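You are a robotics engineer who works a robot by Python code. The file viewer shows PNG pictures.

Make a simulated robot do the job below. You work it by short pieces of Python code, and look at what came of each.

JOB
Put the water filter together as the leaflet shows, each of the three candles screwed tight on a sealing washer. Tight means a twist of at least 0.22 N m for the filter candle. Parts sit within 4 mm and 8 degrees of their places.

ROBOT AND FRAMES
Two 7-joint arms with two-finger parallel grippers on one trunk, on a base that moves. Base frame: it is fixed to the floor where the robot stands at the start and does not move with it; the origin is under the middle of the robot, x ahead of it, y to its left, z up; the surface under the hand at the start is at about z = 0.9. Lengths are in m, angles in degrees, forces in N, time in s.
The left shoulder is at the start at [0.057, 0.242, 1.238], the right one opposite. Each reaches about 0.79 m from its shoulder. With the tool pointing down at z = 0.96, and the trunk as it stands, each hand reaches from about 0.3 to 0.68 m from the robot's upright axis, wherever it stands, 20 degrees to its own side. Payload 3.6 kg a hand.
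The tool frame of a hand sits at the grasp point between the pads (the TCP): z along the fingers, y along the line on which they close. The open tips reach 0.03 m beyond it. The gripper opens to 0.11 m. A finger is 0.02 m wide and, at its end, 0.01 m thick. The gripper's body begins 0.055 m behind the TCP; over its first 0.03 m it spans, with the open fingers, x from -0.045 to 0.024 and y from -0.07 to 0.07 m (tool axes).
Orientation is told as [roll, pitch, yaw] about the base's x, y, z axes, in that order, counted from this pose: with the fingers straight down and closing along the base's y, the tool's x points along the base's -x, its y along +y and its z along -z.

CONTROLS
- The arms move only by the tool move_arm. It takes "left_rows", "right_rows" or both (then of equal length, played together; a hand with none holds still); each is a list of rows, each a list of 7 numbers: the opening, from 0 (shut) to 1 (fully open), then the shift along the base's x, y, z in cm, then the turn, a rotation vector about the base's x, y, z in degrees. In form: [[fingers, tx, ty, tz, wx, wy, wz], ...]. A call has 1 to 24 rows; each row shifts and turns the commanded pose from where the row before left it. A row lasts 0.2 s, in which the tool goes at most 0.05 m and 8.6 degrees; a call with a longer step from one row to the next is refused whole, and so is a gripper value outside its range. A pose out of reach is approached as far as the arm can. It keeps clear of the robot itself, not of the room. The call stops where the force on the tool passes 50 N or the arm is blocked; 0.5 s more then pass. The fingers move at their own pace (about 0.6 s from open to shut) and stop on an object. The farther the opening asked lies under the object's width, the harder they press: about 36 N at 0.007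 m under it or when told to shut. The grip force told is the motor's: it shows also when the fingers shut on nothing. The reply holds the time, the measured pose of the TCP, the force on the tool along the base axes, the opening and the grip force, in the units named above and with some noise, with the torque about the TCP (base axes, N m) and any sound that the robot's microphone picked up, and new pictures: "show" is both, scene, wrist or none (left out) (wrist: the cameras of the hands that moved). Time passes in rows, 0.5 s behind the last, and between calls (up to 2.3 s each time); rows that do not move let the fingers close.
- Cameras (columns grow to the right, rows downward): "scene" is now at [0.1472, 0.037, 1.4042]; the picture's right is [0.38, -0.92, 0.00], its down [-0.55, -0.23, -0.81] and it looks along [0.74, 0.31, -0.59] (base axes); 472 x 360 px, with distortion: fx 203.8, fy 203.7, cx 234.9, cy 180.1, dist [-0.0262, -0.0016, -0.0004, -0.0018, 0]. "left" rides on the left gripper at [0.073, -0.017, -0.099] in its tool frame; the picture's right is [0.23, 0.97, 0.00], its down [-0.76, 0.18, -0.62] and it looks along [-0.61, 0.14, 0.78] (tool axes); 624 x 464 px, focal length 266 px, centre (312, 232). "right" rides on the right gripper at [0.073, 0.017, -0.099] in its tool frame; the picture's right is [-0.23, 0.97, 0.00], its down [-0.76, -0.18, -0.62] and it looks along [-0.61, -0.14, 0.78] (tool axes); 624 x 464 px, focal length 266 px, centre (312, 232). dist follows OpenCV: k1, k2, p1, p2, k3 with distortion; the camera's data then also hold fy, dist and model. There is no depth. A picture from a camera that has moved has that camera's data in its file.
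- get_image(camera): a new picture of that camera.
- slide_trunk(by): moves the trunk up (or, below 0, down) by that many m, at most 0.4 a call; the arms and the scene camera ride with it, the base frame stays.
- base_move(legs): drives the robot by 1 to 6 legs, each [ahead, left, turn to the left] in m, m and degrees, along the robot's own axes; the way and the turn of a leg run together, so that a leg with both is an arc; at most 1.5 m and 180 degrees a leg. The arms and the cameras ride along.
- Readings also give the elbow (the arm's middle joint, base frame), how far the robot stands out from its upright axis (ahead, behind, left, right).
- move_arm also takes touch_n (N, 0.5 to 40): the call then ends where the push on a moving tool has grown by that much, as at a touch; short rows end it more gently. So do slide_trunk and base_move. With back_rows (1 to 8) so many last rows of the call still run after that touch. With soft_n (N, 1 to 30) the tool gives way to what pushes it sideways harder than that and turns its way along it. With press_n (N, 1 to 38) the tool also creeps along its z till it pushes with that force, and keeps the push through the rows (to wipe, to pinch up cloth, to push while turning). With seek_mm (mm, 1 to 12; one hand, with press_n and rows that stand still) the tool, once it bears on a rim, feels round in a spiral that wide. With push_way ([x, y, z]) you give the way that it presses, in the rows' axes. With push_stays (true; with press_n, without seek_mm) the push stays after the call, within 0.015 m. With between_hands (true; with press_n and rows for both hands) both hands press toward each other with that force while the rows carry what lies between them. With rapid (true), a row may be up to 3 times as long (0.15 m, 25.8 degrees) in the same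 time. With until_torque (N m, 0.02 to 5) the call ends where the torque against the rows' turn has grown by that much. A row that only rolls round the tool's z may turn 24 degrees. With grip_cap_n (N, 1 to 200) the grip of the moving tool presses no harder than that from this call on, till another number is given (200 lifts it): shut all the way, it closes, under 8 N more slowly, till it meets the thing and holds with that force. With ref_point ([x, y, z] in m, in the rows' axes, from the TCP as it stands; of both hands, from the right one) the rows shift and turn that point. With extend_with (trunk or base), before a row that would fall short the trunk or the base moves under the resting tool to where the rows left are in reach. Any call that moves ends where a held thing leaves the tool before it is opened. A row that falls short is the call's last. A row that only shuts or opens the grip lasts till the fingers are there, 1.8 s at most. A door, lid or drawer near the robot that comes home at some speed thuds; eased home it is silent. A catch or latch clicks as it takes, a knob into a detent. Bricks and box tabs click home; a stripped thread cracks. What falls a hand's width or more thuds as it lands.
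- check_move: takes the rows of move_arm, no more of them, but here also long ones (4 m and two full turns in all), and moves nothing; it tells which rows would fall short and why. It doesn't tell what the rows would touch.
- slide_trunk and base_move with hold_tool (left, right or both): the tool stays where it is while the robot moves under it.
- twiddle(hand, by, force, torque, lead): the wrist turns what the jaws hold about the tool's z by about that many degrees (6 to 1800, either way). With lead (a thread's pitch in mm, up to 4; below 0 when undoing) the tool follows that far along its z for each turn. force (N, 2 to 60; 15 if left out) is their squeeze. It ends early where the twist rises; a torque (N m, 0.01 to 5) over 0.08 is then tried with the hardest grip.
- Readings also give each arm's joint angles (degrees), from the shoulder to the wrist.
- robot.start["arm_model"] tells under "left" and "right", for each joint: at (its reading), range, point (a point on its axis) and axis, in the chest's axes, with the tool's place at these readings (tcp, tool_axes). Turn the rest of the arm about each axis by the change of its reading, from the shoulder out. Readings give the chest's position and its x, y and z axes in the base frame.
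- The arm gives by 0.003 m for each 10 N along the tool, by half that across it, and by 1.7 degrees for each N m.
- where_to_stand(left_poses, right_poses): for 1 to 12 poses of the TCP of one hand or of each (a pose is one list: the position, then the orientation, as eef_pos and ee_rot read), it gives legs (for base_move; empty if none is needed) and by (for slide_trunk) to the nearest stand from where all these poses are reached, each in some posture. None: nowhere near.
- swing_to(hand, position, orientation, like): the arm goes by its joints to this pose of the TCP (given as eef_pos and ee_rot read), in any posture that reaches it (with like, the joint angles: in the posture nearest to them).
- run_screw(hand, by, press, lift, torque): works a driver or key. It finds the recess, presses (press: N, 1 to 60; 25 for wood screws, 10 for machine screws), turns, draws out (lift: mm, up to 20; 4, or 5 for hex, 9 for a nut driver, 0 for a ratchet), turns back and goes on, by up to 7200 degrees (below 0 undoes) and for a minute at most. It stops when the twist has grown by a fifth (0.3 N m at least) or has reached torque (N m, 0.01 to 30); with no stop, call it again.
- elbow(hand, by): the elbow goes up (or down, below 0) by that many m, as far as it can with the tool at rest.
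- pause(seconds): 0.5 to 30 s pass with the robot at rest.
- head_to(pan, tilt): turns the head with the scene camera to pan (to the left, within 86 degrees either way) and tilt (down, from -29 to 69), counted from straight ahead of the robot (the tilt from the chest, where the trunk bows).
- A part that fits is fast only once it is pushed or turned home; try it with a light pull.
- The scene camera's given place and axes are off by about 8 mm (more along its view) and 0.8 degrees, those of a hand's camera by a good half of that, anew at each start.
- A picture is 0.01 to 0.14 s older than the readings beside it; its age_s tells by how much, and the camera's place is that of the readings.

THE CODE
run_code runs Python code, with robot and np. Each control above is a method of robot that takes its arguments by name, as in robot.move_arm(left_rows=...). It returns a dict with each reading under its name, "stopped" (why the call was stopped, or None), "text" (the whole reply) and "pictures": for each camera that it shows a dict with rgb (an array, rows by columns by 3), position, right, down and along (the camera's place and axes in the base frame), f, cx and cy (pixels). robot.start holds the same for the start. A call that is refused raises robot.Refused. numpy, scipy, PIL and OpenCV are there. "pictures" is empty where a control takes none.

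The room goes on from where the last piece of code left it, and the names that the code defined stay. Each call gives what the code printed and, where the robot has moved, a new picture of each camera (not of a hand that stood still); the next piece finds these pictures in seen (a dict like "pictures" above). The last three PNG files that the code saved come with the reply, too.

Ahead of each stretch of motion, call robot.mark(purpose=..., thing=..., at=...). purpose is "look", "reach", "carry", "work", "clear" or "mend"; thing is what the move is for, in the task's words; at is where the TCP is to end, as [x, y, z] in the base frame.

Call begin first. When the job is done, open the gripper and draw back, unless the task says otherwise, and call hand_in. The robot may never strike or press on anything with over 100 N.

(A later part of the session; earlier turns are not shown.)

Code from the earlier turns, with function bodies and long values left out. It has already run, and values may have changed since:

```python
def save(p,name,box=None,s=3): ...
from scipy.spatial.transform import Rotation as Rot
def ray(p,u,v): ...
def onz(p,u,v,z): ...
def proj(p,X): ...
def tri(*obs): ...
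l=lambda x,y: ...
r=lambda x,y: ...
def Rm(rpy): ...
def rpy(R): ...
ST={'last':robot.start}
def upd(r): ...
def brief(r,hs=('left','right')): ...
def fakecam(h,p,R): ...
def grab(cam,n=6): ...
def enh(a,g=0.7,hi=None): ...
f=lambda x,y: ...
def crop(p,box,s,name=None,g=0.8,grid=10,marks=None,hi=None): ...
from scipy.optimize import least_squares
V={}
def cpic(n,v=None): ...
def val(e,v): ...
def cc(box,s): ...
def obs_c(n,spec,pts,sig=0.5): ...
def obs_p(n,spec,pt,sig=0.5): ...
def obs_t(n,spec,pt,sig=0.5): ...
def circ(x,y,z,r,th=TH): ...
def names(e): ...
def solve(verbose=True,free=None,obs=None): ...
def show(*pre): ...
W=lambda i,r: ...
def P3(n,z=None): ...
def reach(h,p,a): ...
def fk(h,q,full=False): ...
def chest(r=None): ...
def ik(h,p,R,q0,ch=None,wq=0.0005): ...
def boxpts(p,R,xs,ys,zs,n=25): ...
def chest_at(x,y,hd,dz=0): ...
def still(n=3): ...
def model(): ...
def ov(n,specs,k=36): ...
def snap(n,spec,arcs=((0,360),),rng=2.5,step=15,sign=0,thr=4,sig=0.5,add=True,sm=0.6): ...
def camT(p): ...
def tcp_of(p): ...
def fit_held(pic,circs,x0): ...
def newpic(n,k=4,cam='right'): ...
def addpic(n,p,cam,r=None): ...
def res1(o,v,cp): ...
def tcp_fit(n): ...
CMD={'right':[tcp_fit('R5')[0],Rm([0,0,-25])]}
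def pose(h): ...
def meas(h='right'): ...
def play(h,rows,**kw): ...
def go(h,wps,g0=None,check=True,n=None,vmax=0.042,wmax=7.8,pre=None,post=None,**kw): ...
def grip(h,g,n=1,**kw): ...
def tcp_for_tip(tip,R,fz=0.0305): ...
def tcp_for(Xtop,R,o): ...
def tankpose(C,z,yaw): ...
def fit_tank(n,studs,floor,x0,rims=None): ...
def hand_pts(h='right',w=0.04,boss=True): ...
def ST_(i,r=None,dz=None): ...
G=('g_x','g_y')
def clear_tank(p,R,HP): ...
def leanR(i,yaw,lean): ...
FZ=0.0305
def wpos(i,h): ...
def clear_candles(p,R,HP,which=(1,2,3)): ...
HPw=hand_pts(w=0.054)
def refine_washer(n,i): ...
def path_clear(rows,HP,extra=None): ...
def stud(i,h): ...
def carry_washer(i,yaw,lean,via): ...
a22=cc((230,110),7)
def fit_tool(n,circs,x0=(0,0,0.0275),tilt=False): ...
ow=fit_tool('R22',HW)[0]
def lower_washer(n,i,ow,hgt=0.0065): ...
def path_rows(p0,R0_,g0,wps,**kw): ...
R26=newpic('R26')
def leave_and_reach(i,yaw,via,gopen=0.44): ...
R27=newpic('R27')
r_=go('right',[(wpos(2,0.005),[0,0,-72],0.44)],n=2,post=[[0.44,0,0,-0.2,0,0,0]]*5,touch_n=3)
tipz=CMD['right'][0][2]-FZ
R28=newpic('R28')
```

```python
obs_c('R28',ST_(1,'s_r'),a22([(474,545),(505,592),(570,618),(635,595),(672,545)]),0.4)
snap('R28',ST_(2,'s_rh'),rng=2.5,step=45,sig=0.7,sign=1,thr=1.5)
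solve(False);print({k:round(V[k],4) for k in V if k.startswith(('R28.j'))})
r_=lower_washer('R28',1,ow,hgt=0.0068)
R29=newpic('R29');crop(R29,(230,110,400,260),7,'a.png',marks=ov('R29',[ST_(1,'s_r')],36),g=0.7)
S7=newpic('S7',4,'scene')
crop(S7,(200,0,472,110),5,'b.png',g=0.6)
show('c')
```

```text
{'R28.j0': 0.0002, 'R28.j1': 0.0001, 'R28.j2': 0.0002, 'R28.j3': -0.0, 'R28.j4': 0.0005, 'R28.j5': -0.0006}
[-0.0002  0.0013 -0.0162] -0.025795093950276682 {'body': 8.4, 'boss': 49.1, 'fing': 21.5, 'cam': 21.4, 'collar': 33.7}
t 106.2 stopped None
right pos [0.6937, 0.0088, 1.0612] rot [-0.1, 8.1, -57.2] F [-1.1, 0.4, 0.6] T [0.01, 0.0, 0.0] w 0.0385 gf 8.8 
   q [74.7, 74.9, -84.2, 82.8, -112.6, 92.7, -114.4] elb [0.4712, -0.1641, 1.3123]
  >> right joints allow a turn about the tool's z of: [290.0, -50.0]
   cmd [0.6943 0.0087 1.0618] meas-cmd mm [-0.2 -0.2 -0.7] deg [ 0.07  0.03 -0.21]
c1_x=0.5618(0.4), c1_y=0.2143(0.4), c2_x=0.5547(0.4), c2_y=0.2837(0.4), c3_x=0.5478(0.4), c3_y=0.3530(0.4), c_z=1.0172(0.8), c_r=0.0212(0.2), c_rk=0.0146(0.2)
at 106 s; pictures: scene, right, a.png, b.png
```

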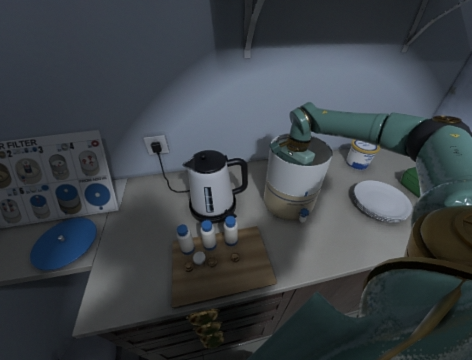

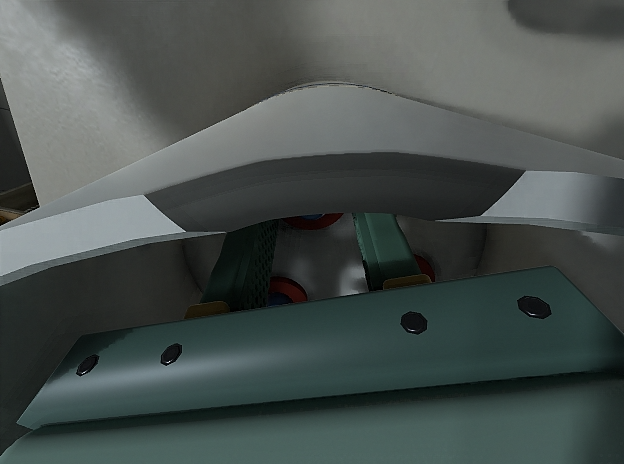

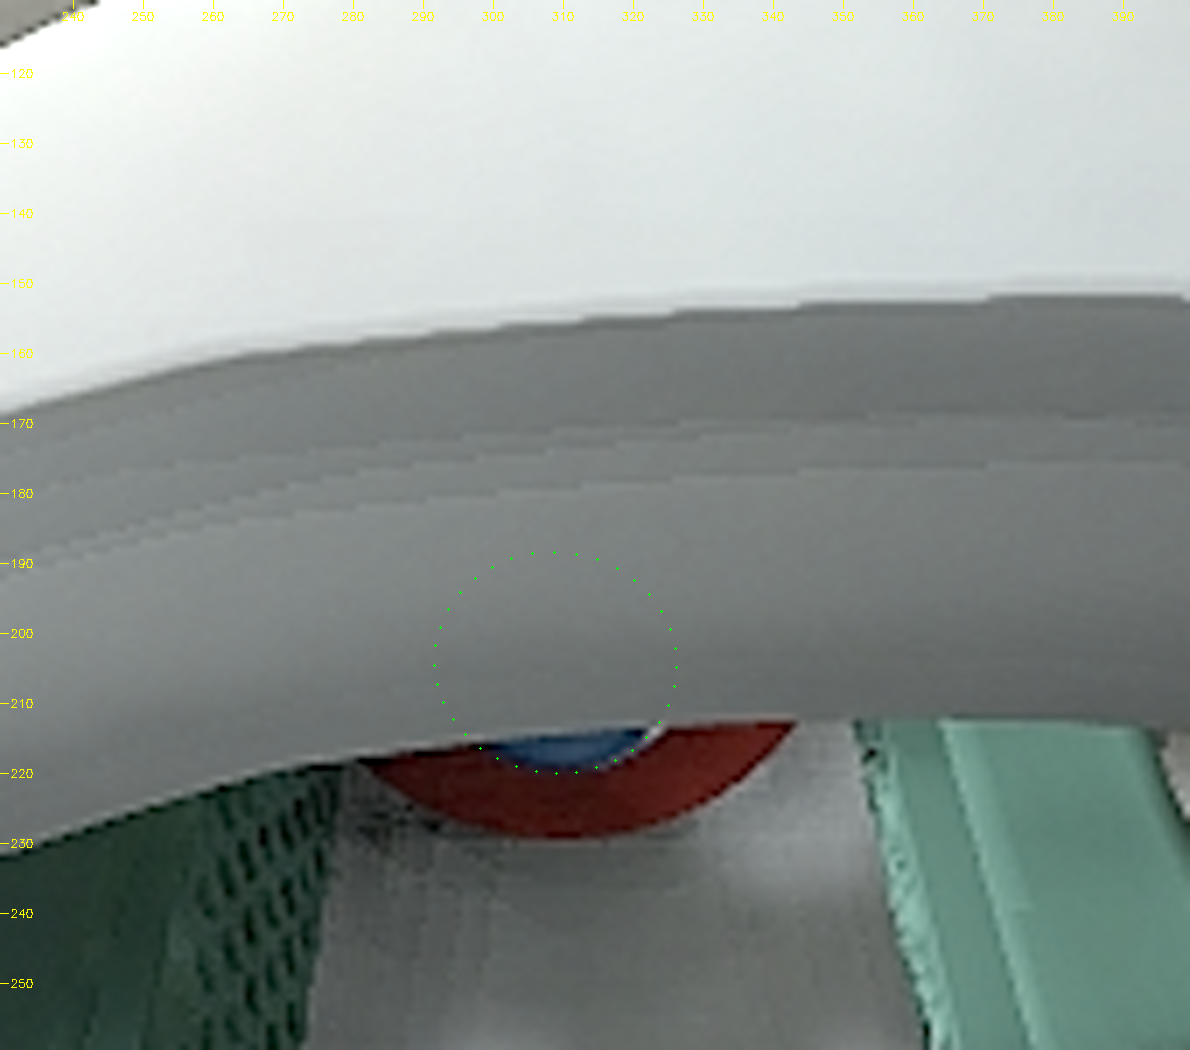

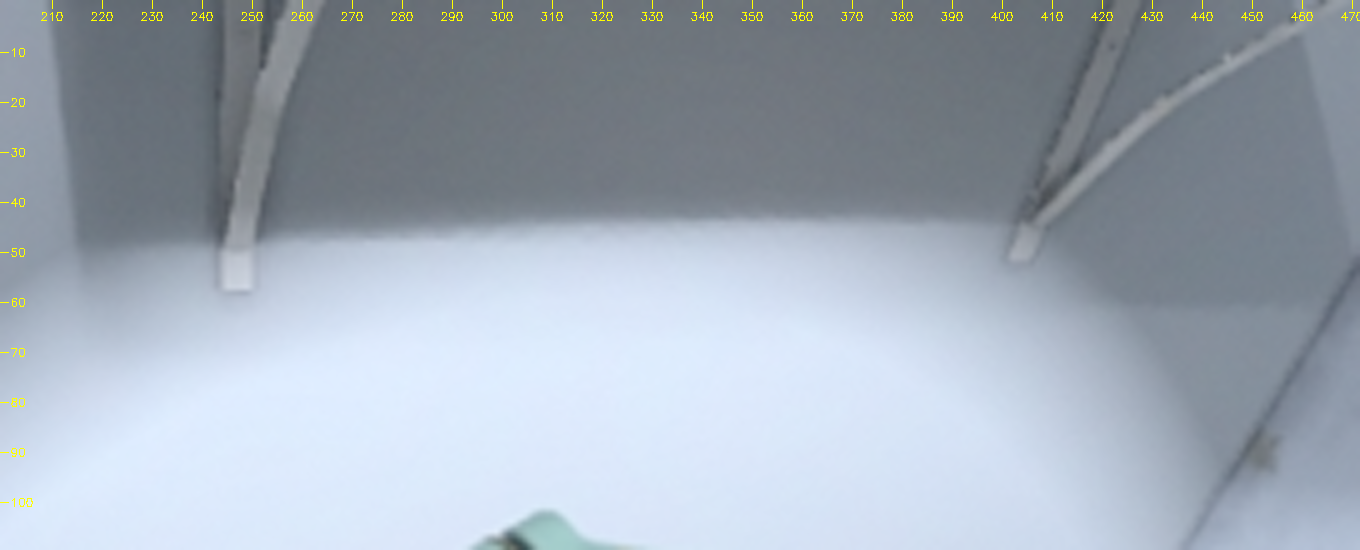

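```python
def cpos(i,h): return np.array([V[f'c{i}_x'],V[f'c{i}_y'],V['c_z']-0.0155+FZ+h])
p0,R0_=pose('right')
robot.mark(purpose='clear',thing='sealing washer',at=[0.70,0.0,1.205])
go('right',[(p0+[0,0,0.07],R0_,0.44),(np.array([0.695,0.008,1.205]),Rm([0,2,-52]),0.44)],pre=[[0.44,0,0,0,0,0,0]]*2,vmax=0.042)
R30=newpic('R30')
robot.mark(purpose='reach',thing='filter candle',at=list(cpos(1,0)))
go('right',[(np.array([0.60,0.13,1.19]),Rm([0,0,-45]),0.4),(cpos(1,0.075),Rm([0,0,-38]),0.4),(cpos(1,0.022),Rm([0,0,-38]),0.4)],g0=0.44,vmax=0.042)
R31=newpic('R31')
robot.mark(purpose='look',thing='wall shelf over the filter',at=list(cpos(1,0.022)))
upd(robot.head_to(pan=-40,tilt=28));S8=newpic('S8',4,'scene')
crop(R30,(160,20,460,300),4,'a.png',g=0.7,grid=20)
crop(R31,(220,100,400,260),7,'b.png',marks=ov('R31',[('c1_x','c1_y','c_z','c_rk'),('c1_x','c1_y','zb','c_r')],36),g=0.7)
crop(S8,(150,0,472,200),4,'c.png',g=0.6,grid=20)
```

```text
t 108.3 stopped None
right pos [0.6955, 0.0065, 1.2054] rot [0.3, 2.2, -52.0] F [0.1, 0.2, 0.4] T [-0.01, 0.0, 0.0] w 0.049 gf 0.0 
   q [94.6, 76.2, -82.6, 88.0, -130.1, 122.8, -128.6] elb [0.4677, -0.1659, 1.3491]
  >> right joints allow a turn about the tool's z of: [320.0, -40.0]
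   cmd [0.695 0.008 1.205] meas-cmd mm [-0.2 -0.9  0.5] deg [ 0.35 -0.11 -0.03]
t 110.9 stopped None
right pos [0.5604, 0.2138, 1.0535] rot [-0.1, 0.0, -37.9] F [-0.4, -0.3, -0.5] T [0.04, -0.03, 0.0] w 0.049 gf 0.1 
   q [72.8, 54.3, -84.3, 111.3, -135.9, 102.0, -87.0] elb [0.5152, -0.0686, 1.2792]
  >> right joints allow a turn about the tool's z of: [280.0, -90.0]
   cmd [0.5618 0.2143 1.0542] meas-cmd mm [-1.7 -0.2 -0.5] deg [-0.06  0.1   0.09]
at 112 s; pictures: scene, right, a.png, b.png, c.png
```

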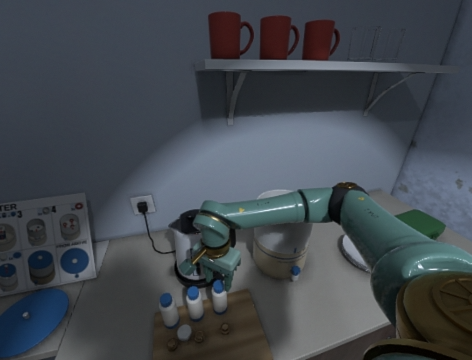

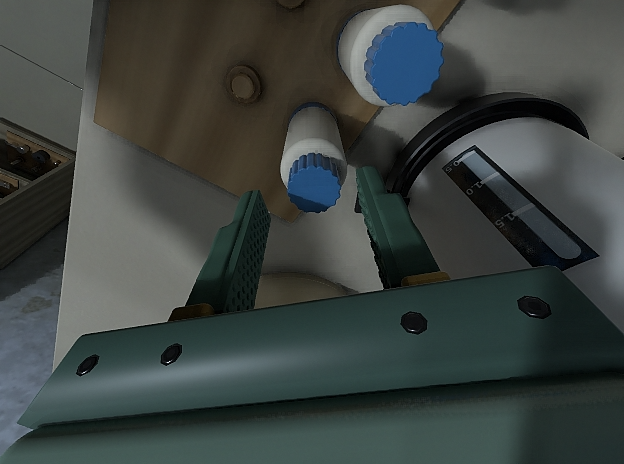

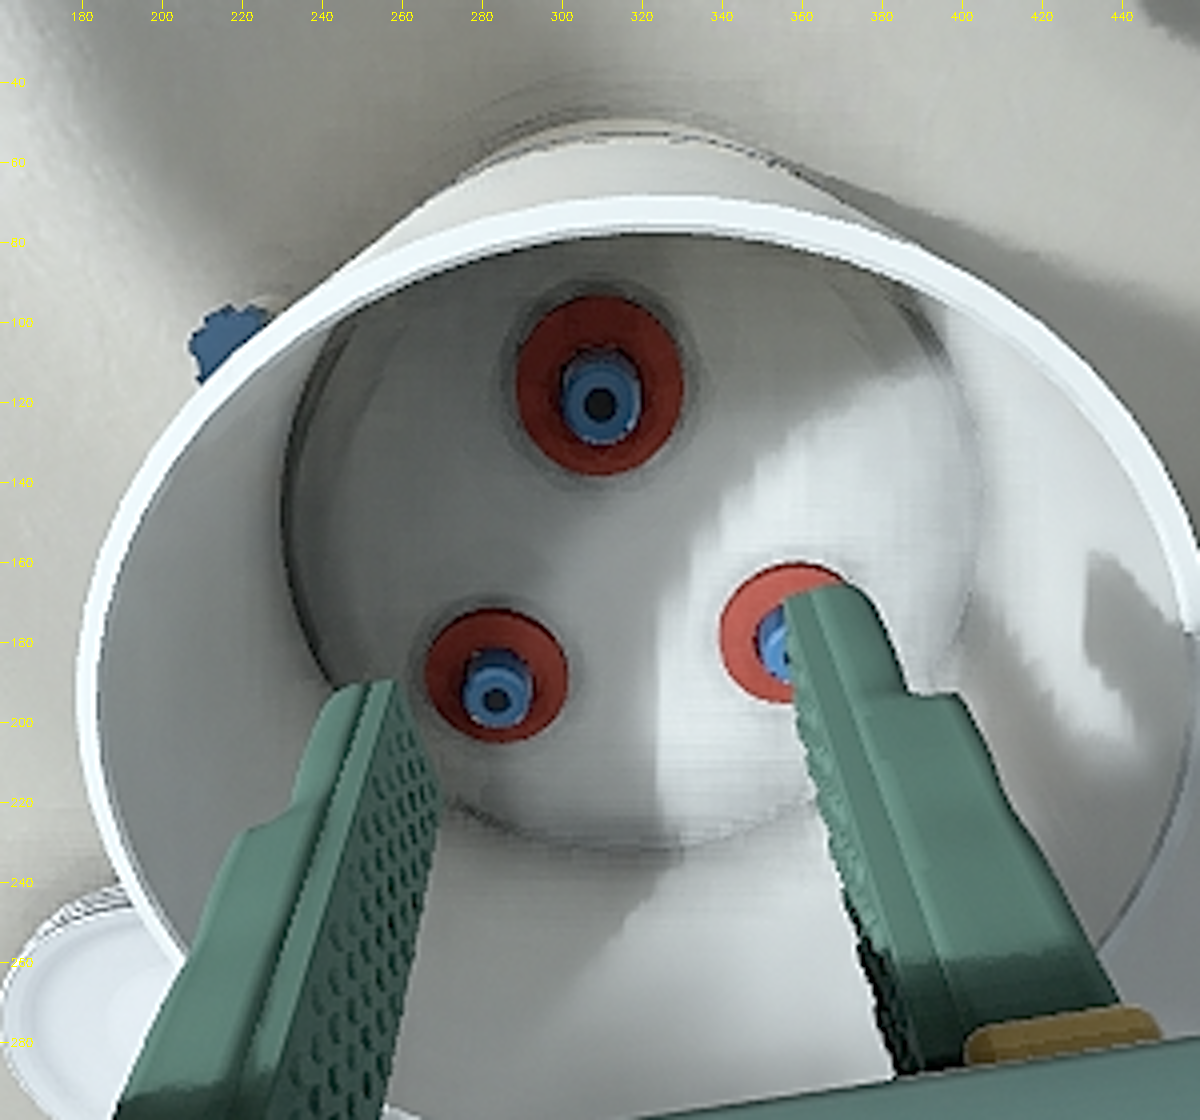

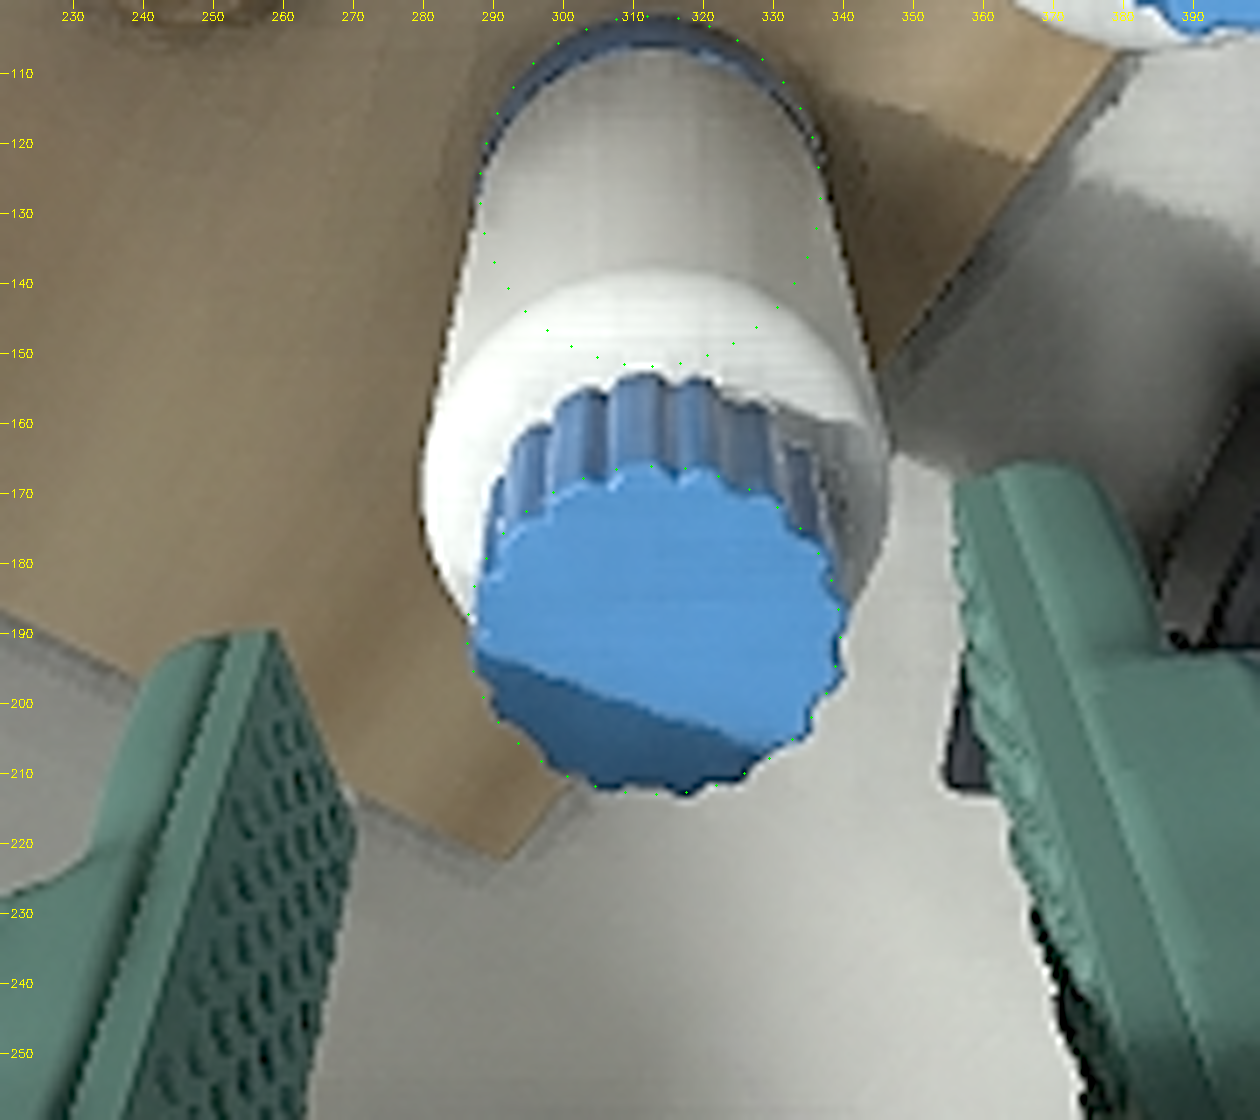

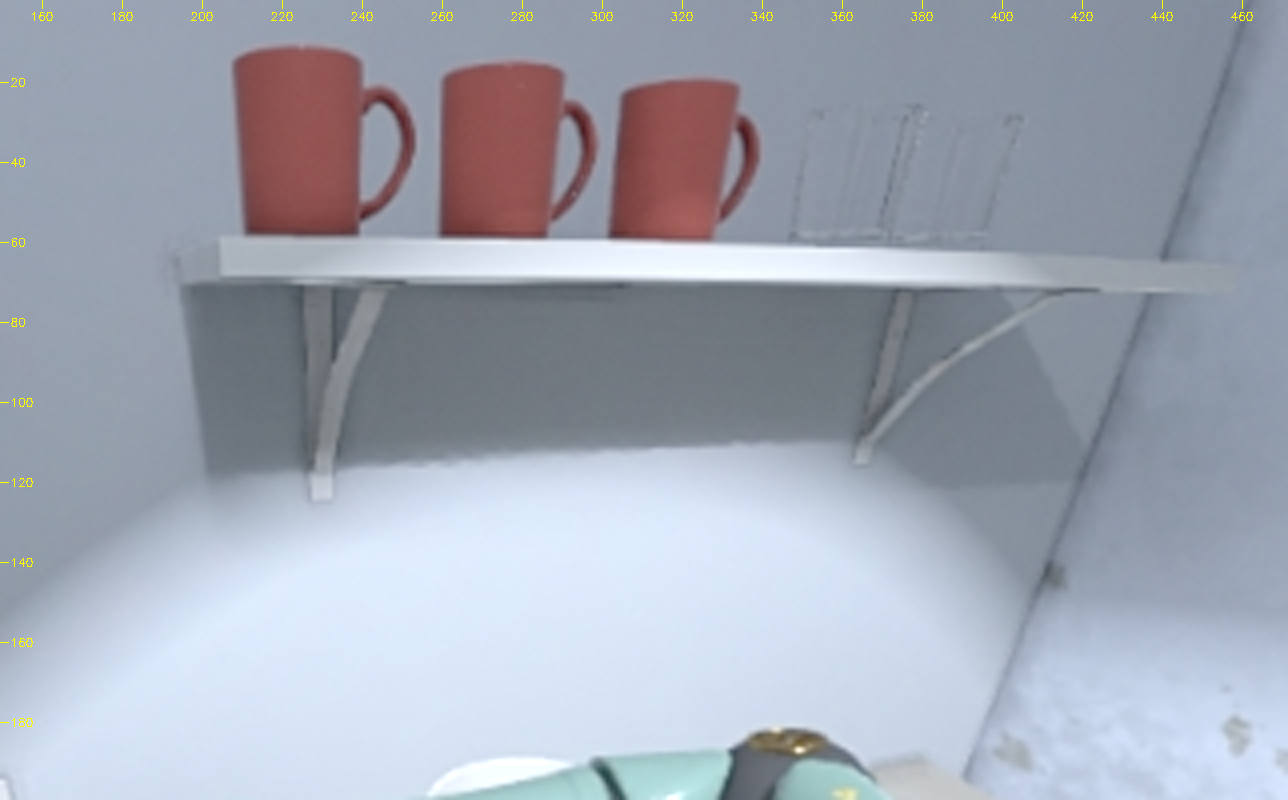

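```python
nw=np.array([np.cos(np.radians(5.7)),np.sin(np.radians(5.7)),0]);tw=np.array([-nw[1],nw[0],0]);p=cpic('S8')
def onplane(p,u,v,n,c): o,d=ray(p,u,v);return o+d*(c-n@o)/(n@d)
foot,e=tri((cpic('S1'),311.5,55),(cpic('S3'),254,19),(cpic('S7'),247,57.5),(p,230,124));print(foot,e,foot@nw)
Wn=foot@nw
for uv_w,uv_f in(((194.5,70),(204.5,68)),((400,72),(457,72))):
    a=onplane(p,*uv_w,nw,Wn);b_=onplane(p,*uv_f,tw,a@tw);print(a,b_,b_@nw)
a=onplane(p,365,114,nw,Wn);print('bracket tip',onplane(p,424,72,tw,a@tw)@nw)
a31=cc((220,100),7)
obs_c('R31',('c1_x','c1_y','c_z','c_rk'),a31([(474,630),(500,535),(570,480),(645,463),(705,467),(785,505),(835,580),(846,670),(810,738),(745,782),(685,797),(600,789),(540,757),(492,700)]),0.6)
obs_c('R31',('c1_x','c1_y','zb','c_r'),a31([(490,140),(530,65),(590,24),(655,13),(730,32),(795,90),(825,160)]),0.6)
obs_p('R30',ST_(1),cc((160,20),4)([(601,404)]),0.4);obs_p('R30',ST_(2),cc((160,20),4)([(496,700)]),0.4)
snap('R30',G+('g_z','ut_r'),rng=3,step=15,arcs=((60,230),),sig=0.8)
solve(False);show('c','g_','t0','t1','t2')
t=tcp_fit('R31')[0];print(t,CMD['right'][0],cpos(1,0)-t)
```

```text
[1.0038 0.1077 1.3491] [0.0004, 0.0004, 0.0009, 0.0009] 1.0095443208306933
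[0.9919 0.2272 1.5391] [0.7561 0.2037 1.5403] 0.772610293564608
[ 1.0837 -0.6932  1.5373] [ 0.8603 -0.7155  1.5413] 0.7849858667125162
bracket tip 0.8074674143732421
c1_x=0.5618(0.4), c1_y=0.2144(0.4), c2_x=0.5547(0.4), c2_y=0.2837(0.4), c3_x=0.5478(0.4), c3_y=0.3530(0.4), c_z=1.0173(0.8), c_r=0.0212(0.2), c_rk=0.0148(0.1)
g_x=0.7180(0.4), g_y=-0.0269(0.5), g_z=1.1479(1.0), g_zf=1.0268(1.1), g_zs=1.0430(0.0), g_sh=0.0163(0.4)
t0_x=0.7654(0.5), t0_y=-0.0232(0.4)
t1_x=0.6918(0.4), t1_y=0.0119(0.4)
t2_x=0.6980(0.4), t2_y=-0.0696(0.5)
[0.5596 0.2139 1.0535] [0.5618 0.2143 1.0542] [ 0.0023  0.0005 -0.0212]
at 112 s; pictures: none, as the robot has not moved
```

```python
CMD['right'][0]=t
robot.mark(purpose='reach',thing='filter candle',at=list(cpos(1,0)))
go('right',[(cpos(1,0.008),Rm([0,0,-38]),0.36),(cpos(1,0),Rm([0,0,-38]),0.36)],n=3,post=[[0,0,0,0,0,0,0]]*3,grip_cap_n=30)
R32=newpic('R32');crop(R32,(220,100,400,260),7,'b.png',marks=ov('R32',[('c1_x','c1_y','c_z','c_rk'),('c1_x','c1_y','zb','c_r')],36),g=0.7)
```

```text
t 113.8 stopped None
right pos [0.5632, 0.2146, 1.0325] rot [-0.1, 0.1, -37.9] F [-0.4, -0.7, 0.7] T [0.0, 0.06, -0.01] w 0.0287 gf 28.4 
   q [70.5, 53.5, -84.8, 109.0, -136.6, 99.0, -86.7] elb [0.5155, -0.0663, 1.266]
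  >> right joints allow a turn about the tool's z of: [280.0, -90.0]
   cmd [0.5618 0.2144 1.0323] meas-cmd mm [ 0.9  0.4 -0.2] deg [0.03 0.13 0.05]
at 114 s; pictures: scene, right, b.png
```

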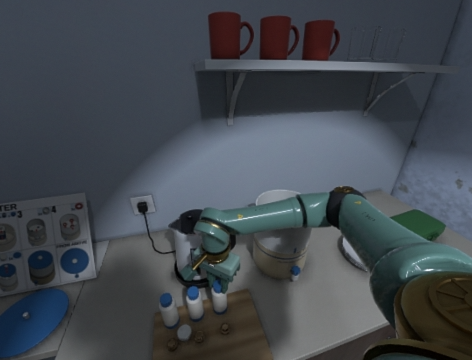

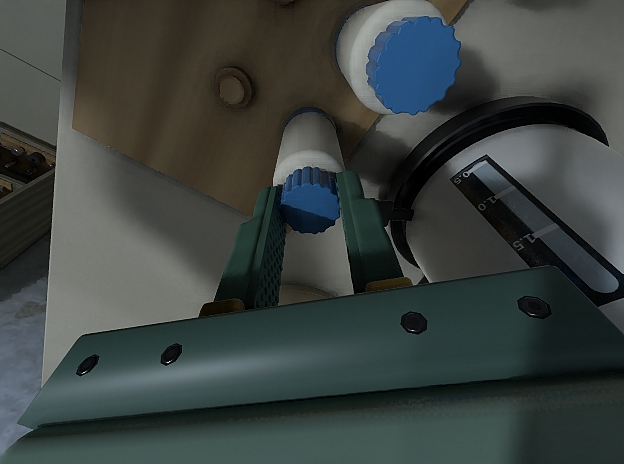

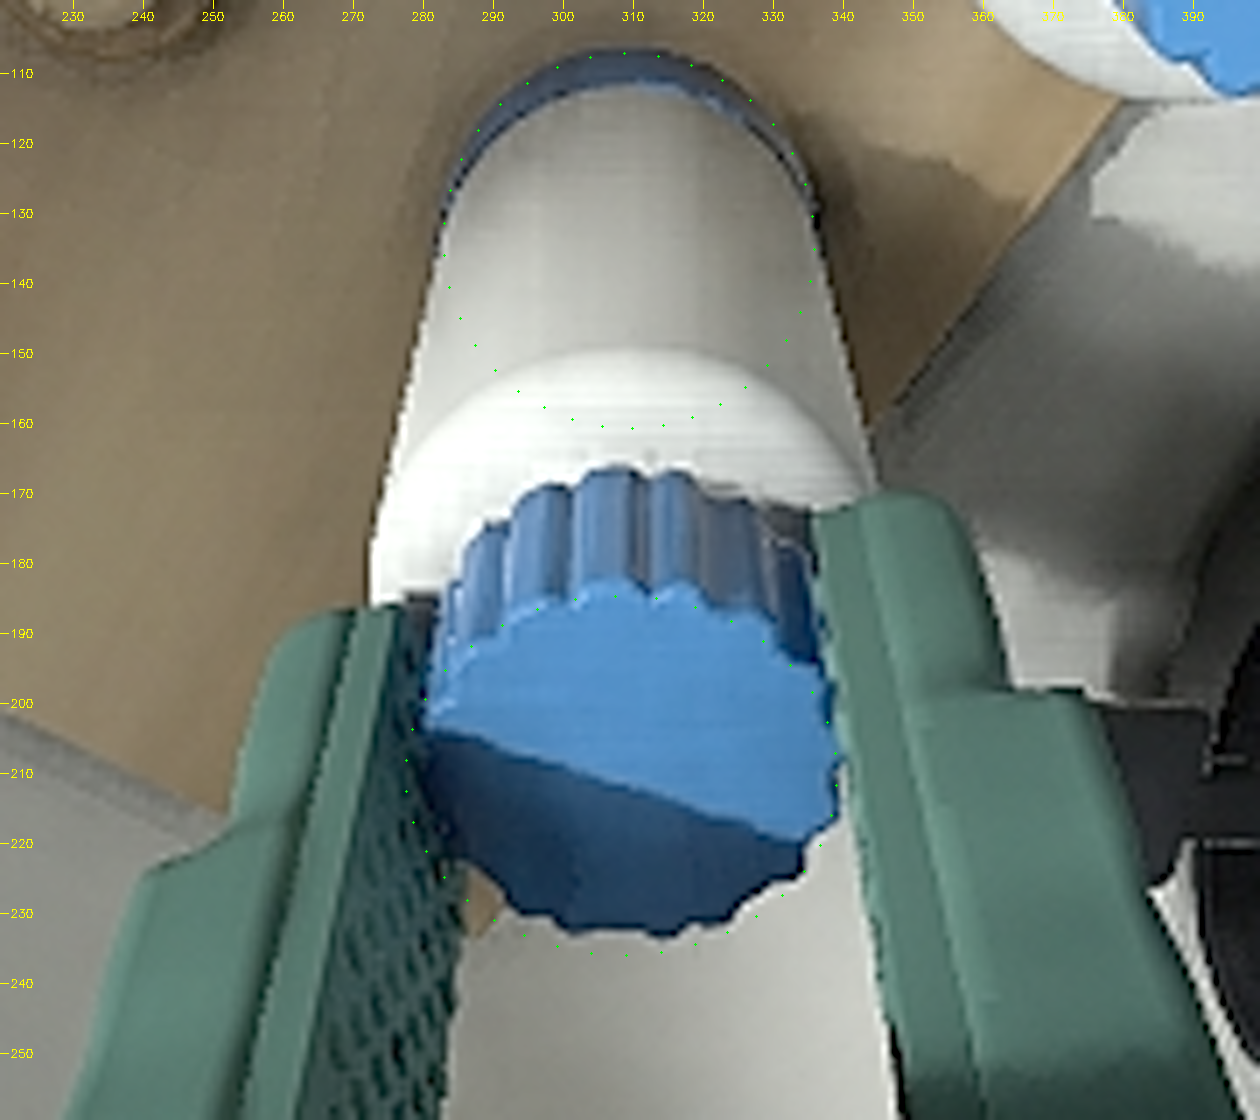

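```python
CL=V['c_z']-V['zb']
def cand_pts(): 
    th=np.linspace(0,2*np.pi,30);return np.vstack([circ(0,0,z,0.0215,th) for z in np.linspace(0.035,0.015+CL,8)])
def carry_candle(i,yaw,via,others=()):
    p0,R0_=pose('right');R=Rm([0,0,yaw]);ph=stud(i,0.011+CL+0.015)
    wps=[(p0+[0,0,0.045],R0_,0)]+[(np.array(a),Rm([0,0,b]),0) for a,b in via]+[(ph+[0,0,0.03],R,0),(ph,R,0)]
    rows=path_rows(p0,R0_,0,wps,vmax=0.038)
    H=hand_pts(w=0.03);H['candle']=cand_pts()
    c=path_clear(rows,H);print(len(rows),c);assert min(c.values())>8
    robot.mark(purpose='carry',thing='filter candle',at=list(stud(i,CL+0.015)))
    return go('right',wps,vmax=0.038)
carry_candle(0,-36,[([0.575,0.17,1.22],-38),([0.61,0.10,1.288],-38),([0.69,0.015,1.288],-37),([0.72,-0.008,1.25],-36)])
R33=newpic('R33');crop(R33,(170,0,470,260),4.5,'b.png',marks=ov('R33',[ST_(i,'s_rh') for i in range(3)]+[ST_(0,'w_ro','w_h')],36),g=0.7)
```

```text
17 {'body': 85.4, 'boss': 92.4, 'fing': 18.1, 'cam': 120.5, 'collar': 135.5, 'candle': 15.8}
t 117.6 stopped None
right pos [0.7686, -0.0221, 1.1789] rot [0.1, 0.2, -36.3] F [-0.6, -0.1, -1.5] T [-0.02, -0.03, 0.01] w 0.0287 gf 28.4 
   q [97.3, 66.5, -92.6, 63.2, -126.1, 113.2, -154.5] elb [0.4986, -0.1242, 1.3569]
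  >> right joints allow a turn about the tool's z of: [340.0, -20.0]
   cmd [ 0.7654 -0.0232  1.1783] meas-cmd mm [3.1 0.5 1.2] deg [ 0.19  0.16 -0.31]
at 118 s; pictures: scene, right, b.png
```

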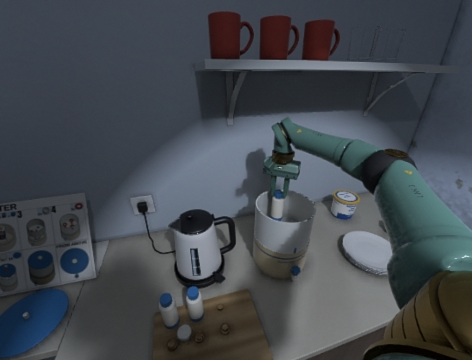

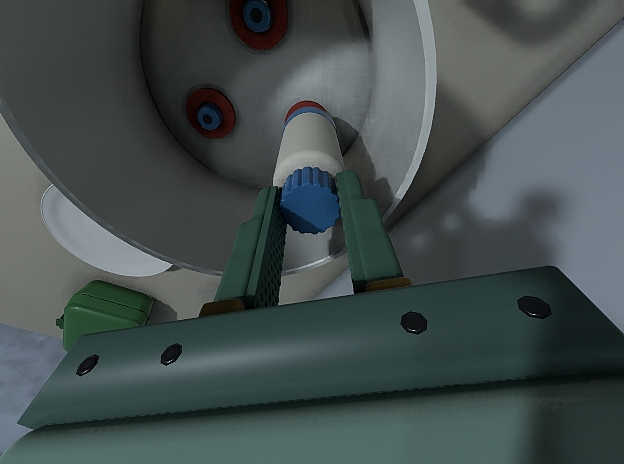

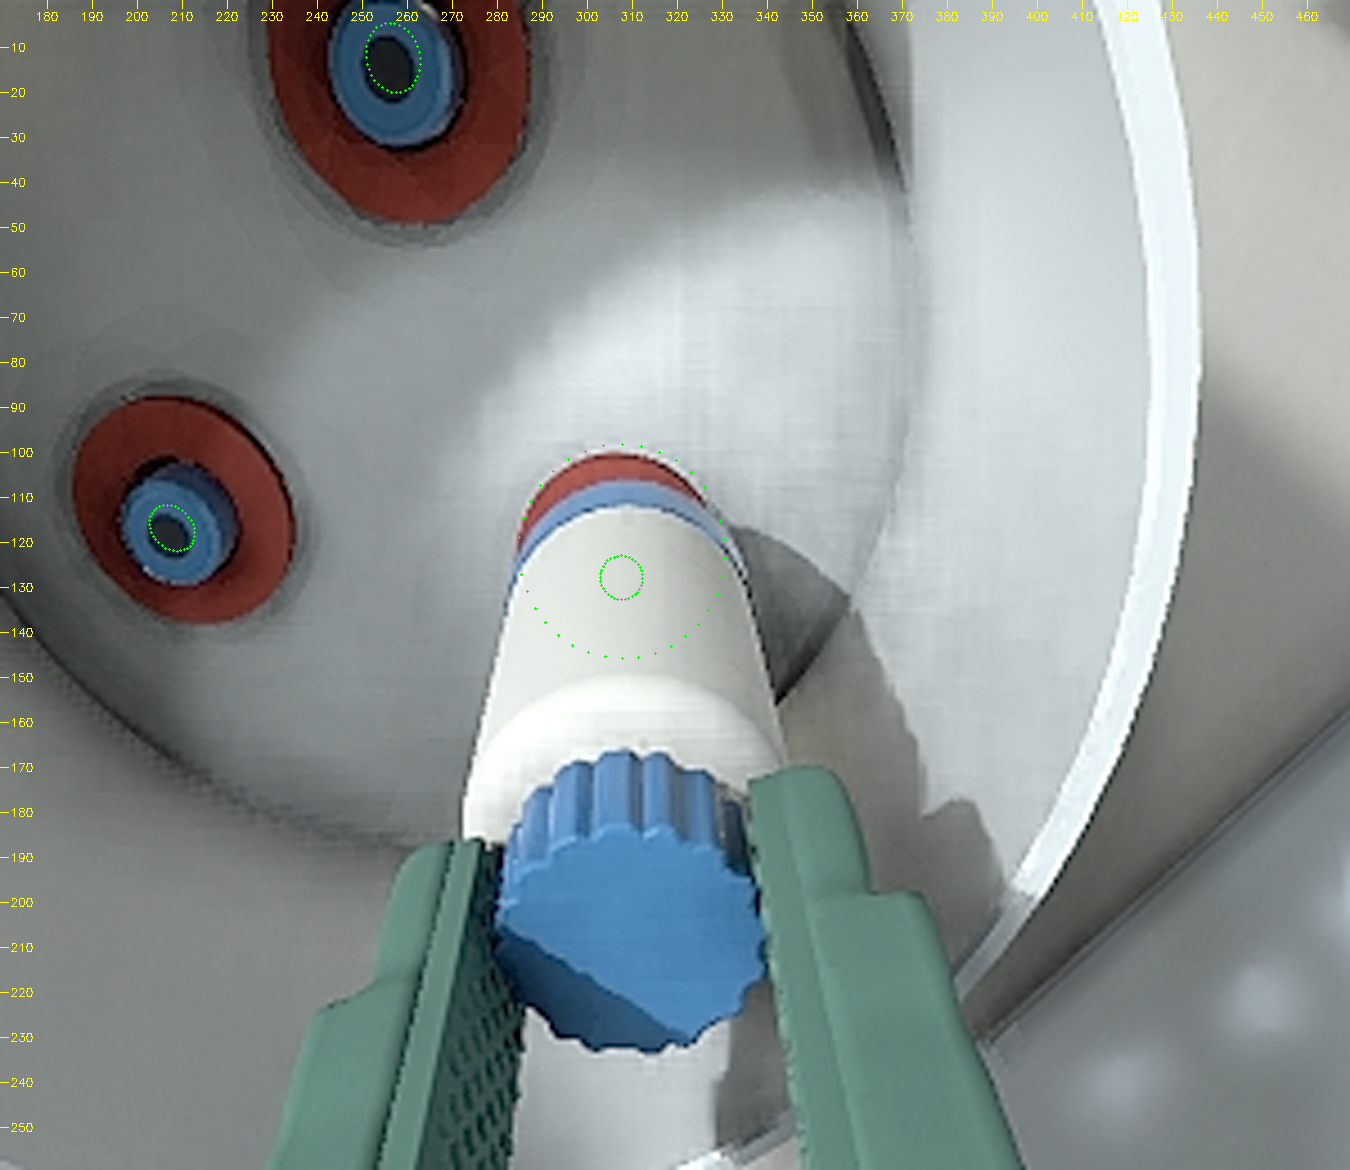

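```python
a33=cc((170,0),4.5)
snap('R33',ST_(2,'s_rh'),rng=2.5,step=30,sig=0.4,sign=1,thr=1.5);snap('R33',ST_(1,'s_rh'),rng=3,step=30,sig=0.5,sign=1,thr=1.5)
snap('R33',G+('g_z','ut_r'),rng=3,step=10,arcs=((20,80),(230,300)),sig=0.8)
solve(False);print({k:round(V[k],4) for k in V if k.startswith(('R33.j'))})
CAPP=a31([(422,705),(445,665),(505,615),(545,595),(610,578),(680,583),(740,607),(825,690),(838,800),(800,875),(735,915),(665,938),(580,935),(520,912)])
FOOT=a31([(441,235),(465,150),(520,82),(580,53),(630,46),(690,57),(750,95),(800,160),(818,220)])
def candle_state(n,cap,foot):
    p=cpic(n);t,R=tcp_fit(n)
    top,e=fit_held(n,[(0,V['c_rk'],cap)],t-[0,0,0.015])
    so=least_squares(lambda x:res1(('c',0,(x[0],x[1],t[2]-0.0155-CL,V['c_r']),foot,1),V,{0:p}),t[:2],x_scale=0.001)
    print('tcp',t,rpy(R).round(2),'top in tool',(R.T@(top-t)*1000).round(1),round(e,2),'foot in tool',(R.T@(np.r_[so.x,t[2]-0.0155-CL]-t)*1000).round(1),round(np.sqrt((so.fun**2).mean()),2))
    return t,top,np.r_[so.x,t[2]-0.0155-CL]
candle_state('R32',CAPP,FOOT)
t,top,ft=candle_state('R33',CAPP,a33([(505,605),(520,548),(565,497),(625,479),(680,493),(725,535),(748,590)]))
print('foot->stud',stud(0,0)-ft,'top->stud',stud(0,0)-top)
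crop(R33,(170,0,470,260),4.5,'b.png',marks=ov('R33',[ST_(i,'s_rh') for i in range(3)]+[ST_(0,'w_ro','w_h'),tuple(ft)+('c_r',),tuple(top)+('c_rk',)],36),g=0.7)
```

```text
{'R33.j0': 0.0003, 'R33.j1': -0.0009, 'R33.j2': -0.0004, 'R33.j3': 0.0007, 'R33.j4': 0.0004, 'R33.j5': 0.0008}
tcp [0.5624 0.215  1.0316] [ -0.01   0.13 -38.  ] top in tool [ 0.5 -0.  15.2] 0.27 foot in tool [  0.1  -0.4 124.7] 0.3
tcp [ 0.7681 -0.0223  1.1798] [  0.08   0.3  -36.34] top in tool [ 0.5 -0.1 15.3] 0.26 foot in tool [  0.2  -1.  124.7] 0.38
foot->stud [-0.0015 -0.0008 -0.0117] top->stud [-0.0022 -0.0013 -0.1211]
at 118 s; pictures: b.png
```

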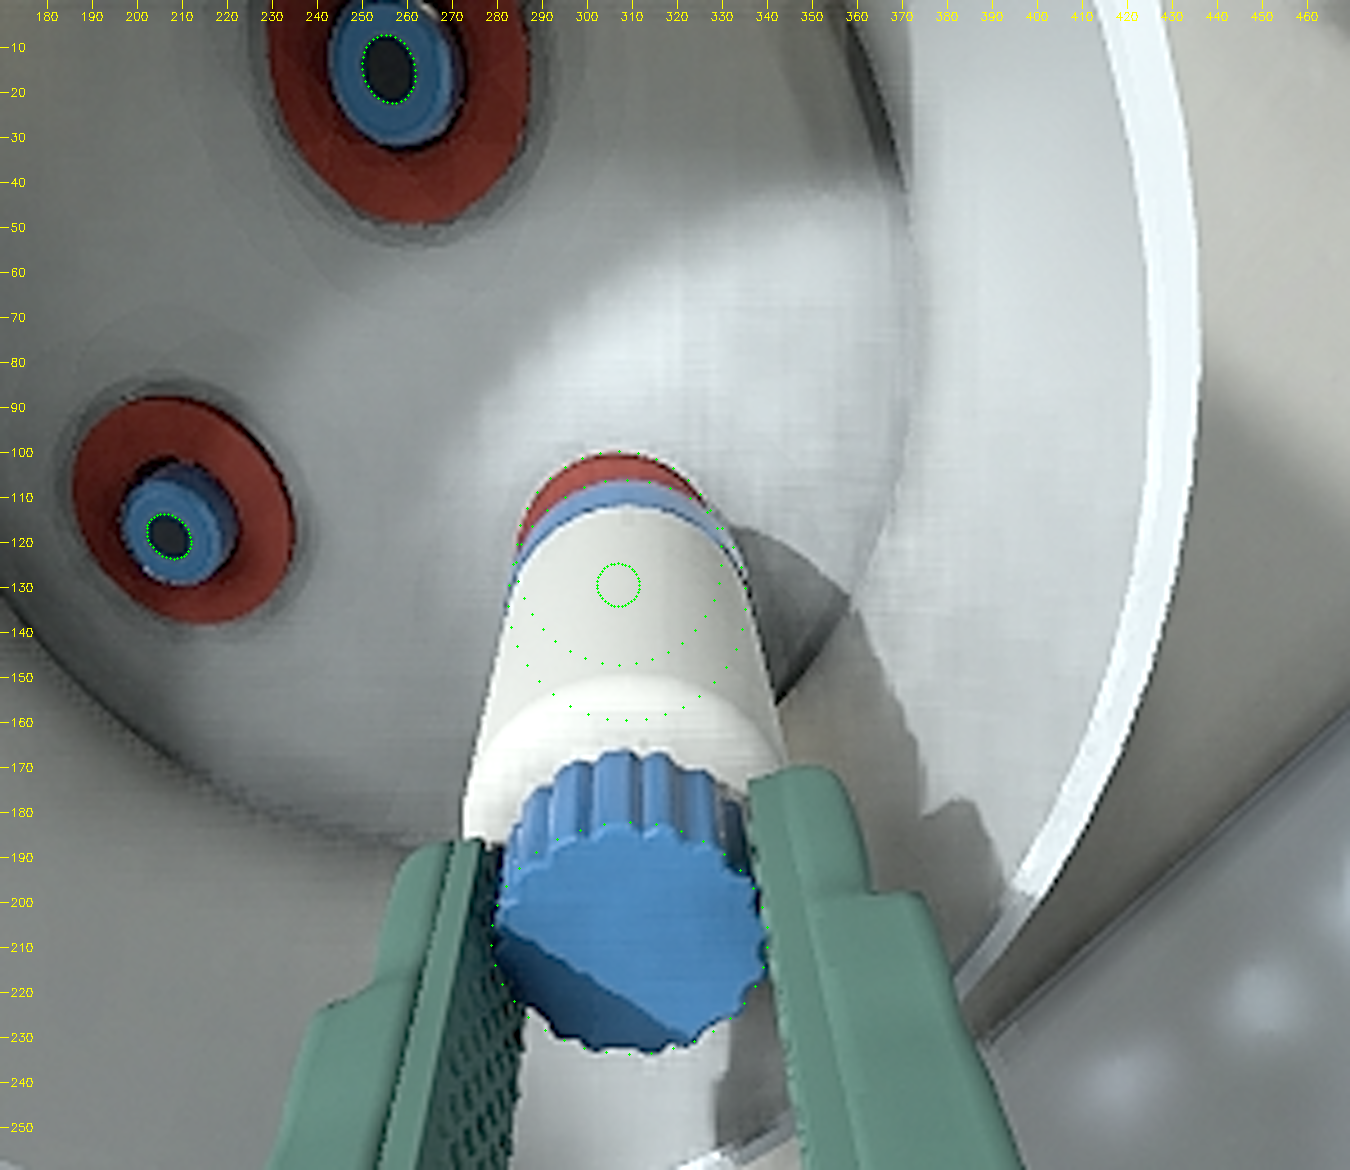

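```python
def seat_candle(i,t,top,ft,g=0):
    ax=(top-ft);ax/=np.linalg.norm(ax);rv=np.cross(ax,[0,0,1])*0.7
    ft2=t+Rot.from_rotvec(rv).apply(ft-t);d=stud(i,0)-ft2;print('shift',d,'rot',np.degrees(rv))
    CMD['right'][0]=t
    rows=[[g,d[0]*100,d[1]*100,-0.4,*np.degrees(rv)],[g,0,0,-0.4,0,0,0]]+[[g,0,0,-0.25,0,0,0]]*8
    r=play('right',rows,touch_n=4)
    z=CMD['right'][0][2];print('foot above floor mm',round((z-0.0155-CL-V['g_zf'])*1000,1));return r
r_=seat_candle(0,t,top,ft)
R34=newpic('R34');crop(R34,(170,0,470,260),4.5,'b.png',marks=ov('R34',[ST_(i,'s_rh') for i in range(3)]+[ST_(0,'w_ro','w_h')],36),g=0.7)
```

```text
shift [-0.002  -0.0012 -0.0117] rot [ 0.1578 -0.2598  0.    ]
t 119.5 stopped stopped in row 7 (right hand): the force on the tool changed by as much as was asked; the commanded pose now lies on the row's line, as far along as the tool got
right pos [0.7658, -0.0229, 1.1646] rot [0.3, 0.2, -36.2] F [0.2, -0.8, -2.5] T [0.05, -0.09, 0.04] w 0.0287 gf 28.7 
   q [95.0, 67.2, -91.9, 64.1, -124.8, 110.5, -153.0] elb [0.4959, -0.1288, 1.3512]
  >> right joints allow a turn about the tool's z of: [340.0, -20.0] | stopped in row 7 (right hand): the force on the tool changed by as much as was asked; the commanded pose now lies on the row's line, as far along as the tool got
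foot above floor mm 13.0
at 119 s; pictures: scene, right, b.png
```

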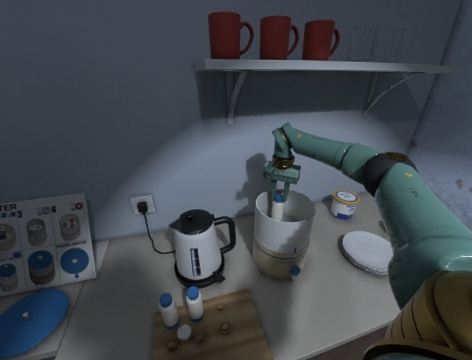

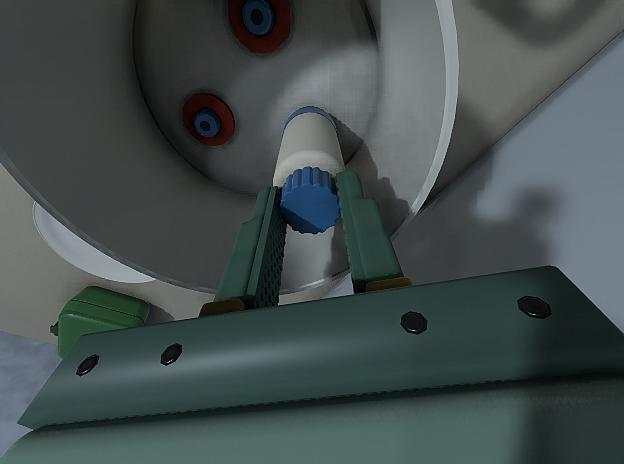

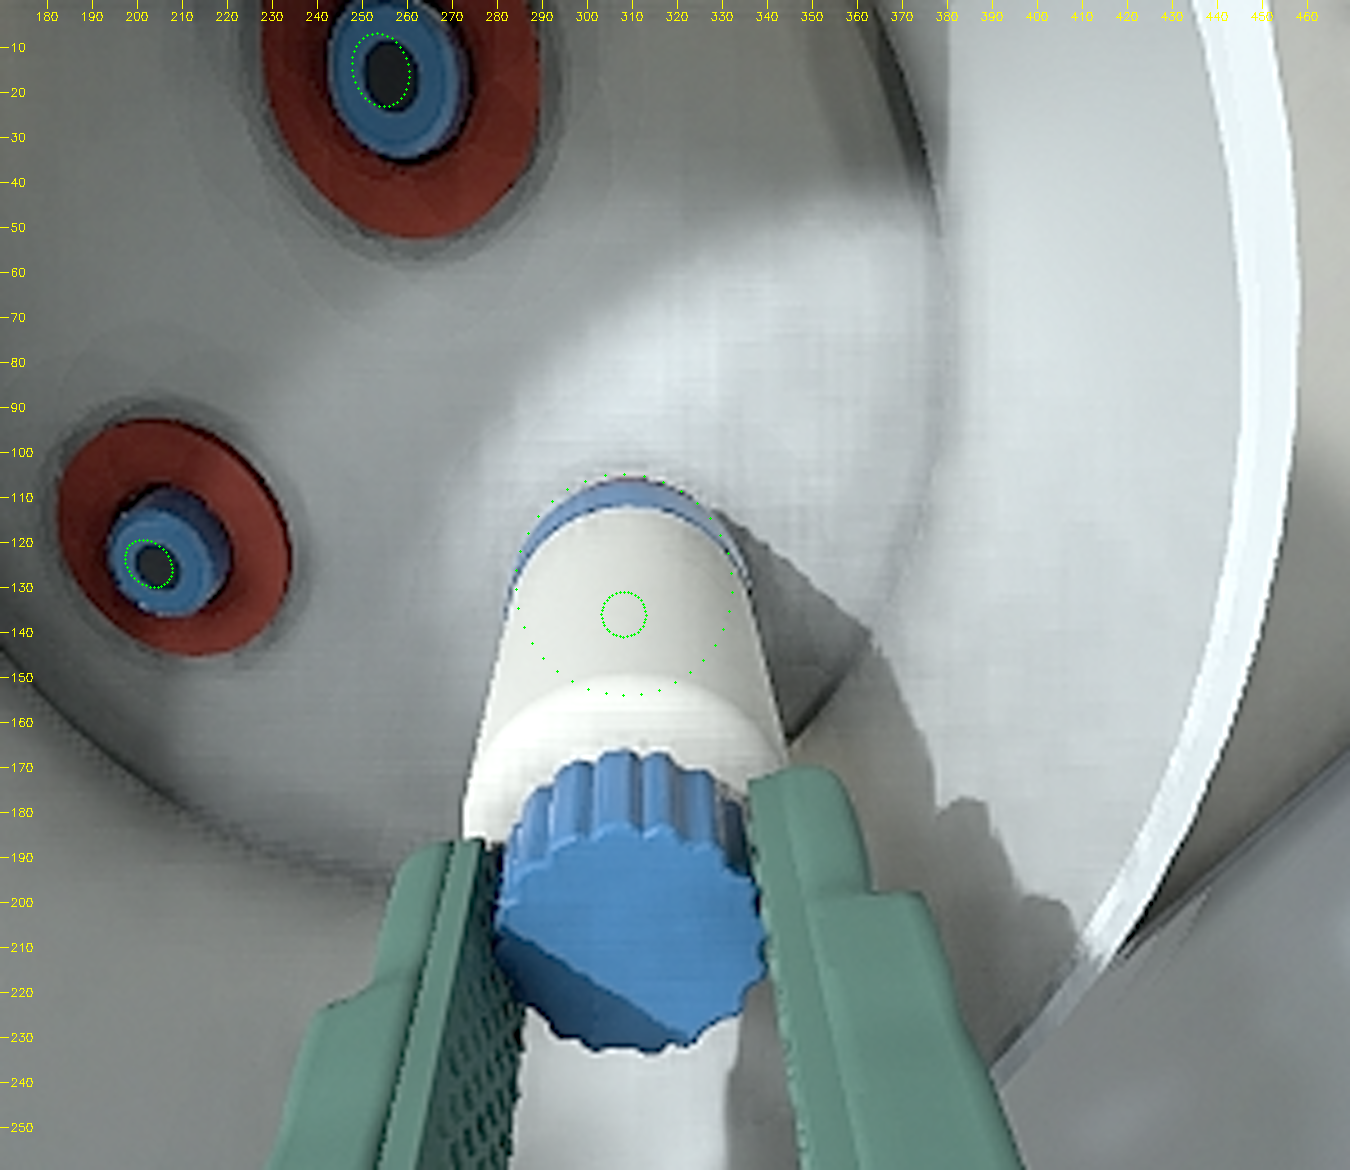

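```python
robot.mark(purpose='work',thing='filter candle',at=list(stud(0,CL+0.015-0.013)))
z0=CMD['right'][0][2]
rows=[[0,0,0,0,0,0,-12.]]+[[0,0,0,0,0,0,-23.5]]*12+[[0,0,0,0,0,0,-16.]]
print(robot.check_move(right_rows=[[float(x) for x in r] for r in rows])['text'])
r_=play('right',rows,press_n=4,until_torque=0.15)
print(r_['text']);print('sank mm',(z0-CMD['right'][0][2])*1000,CMD['right'][0])
```

```text
every row is in reach
t 122.7 stopped None
right pos [0.7661, -0.0239, 1.1631] rot [0.1, 0.2, 13.7] F [0.6, -1.5, 2.8] T [-0.02, -0.04, 0.06] w 0.0287 gf 28.4 
   q [71.5, 64.1, -53.8, 63.9, -150.5, 126.6, 146.5] elb [0.4953, -0.1188, 1.3055]
  >> right joints allow a turn about the tool's z of: [30.0, -330.0]
time_s: 122.7
left_eef_pos: [0.1223, 0.7378, 1.2114]
left_ee_rot: [-0.1, -5.3, 34.8]
left_ft_force: [0.6, -0.8, -0.1]
left_wrist_torque: [0.01, -0.01, 0.01]
left_width: 0.1101
left_grip_force: 0.0
left_joint angles: [37.0, 106.6, -30.8, 131.6, 129.5, -96.3, 66.4]
left_elbow: [-0.1776, 0.7107, 1.42]
right_eef_pos: [0.7661, -0.0239, 1.1631]
right_ee_rot: [0.1, 0.2, 13.7]
right_ft_force: [0.6, -1.5, 2.8]
right_wrist_torque: [-0.02, -0.04, 0.06]
right_width: 0.0287
right_grip_force: 28.4
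right_joint angles: [71.5, 64.1, -53.8, 63.9, -150.5, 126.6, 146.5]
right_elbow: [0.4953, -0.1188, 1.3055]
right joints allow a turn about the tool's z of: [30.0, -330.0]
trunk travel left (down, up): [-0.459, 0.304]
robot x, y, heading: [0.08, 0.2322, 29.8]
stands out: [0.529, 0.321, 0.618, 0.623]
chest position: [0.0916, 0.2395, 1.3473]
chest axes: [[0.8667, 0.497, -0.0428], [-0.4974, 0.8675, -0.0001], [0.0371, 0.0214, 0.9991]]
head pan, tilt: [-40.1, 28.1]
sank mm 1.5088972580981075 [ 0.7658 -0.0242  1.1631]
at 123 s; pictures: scene, right
```

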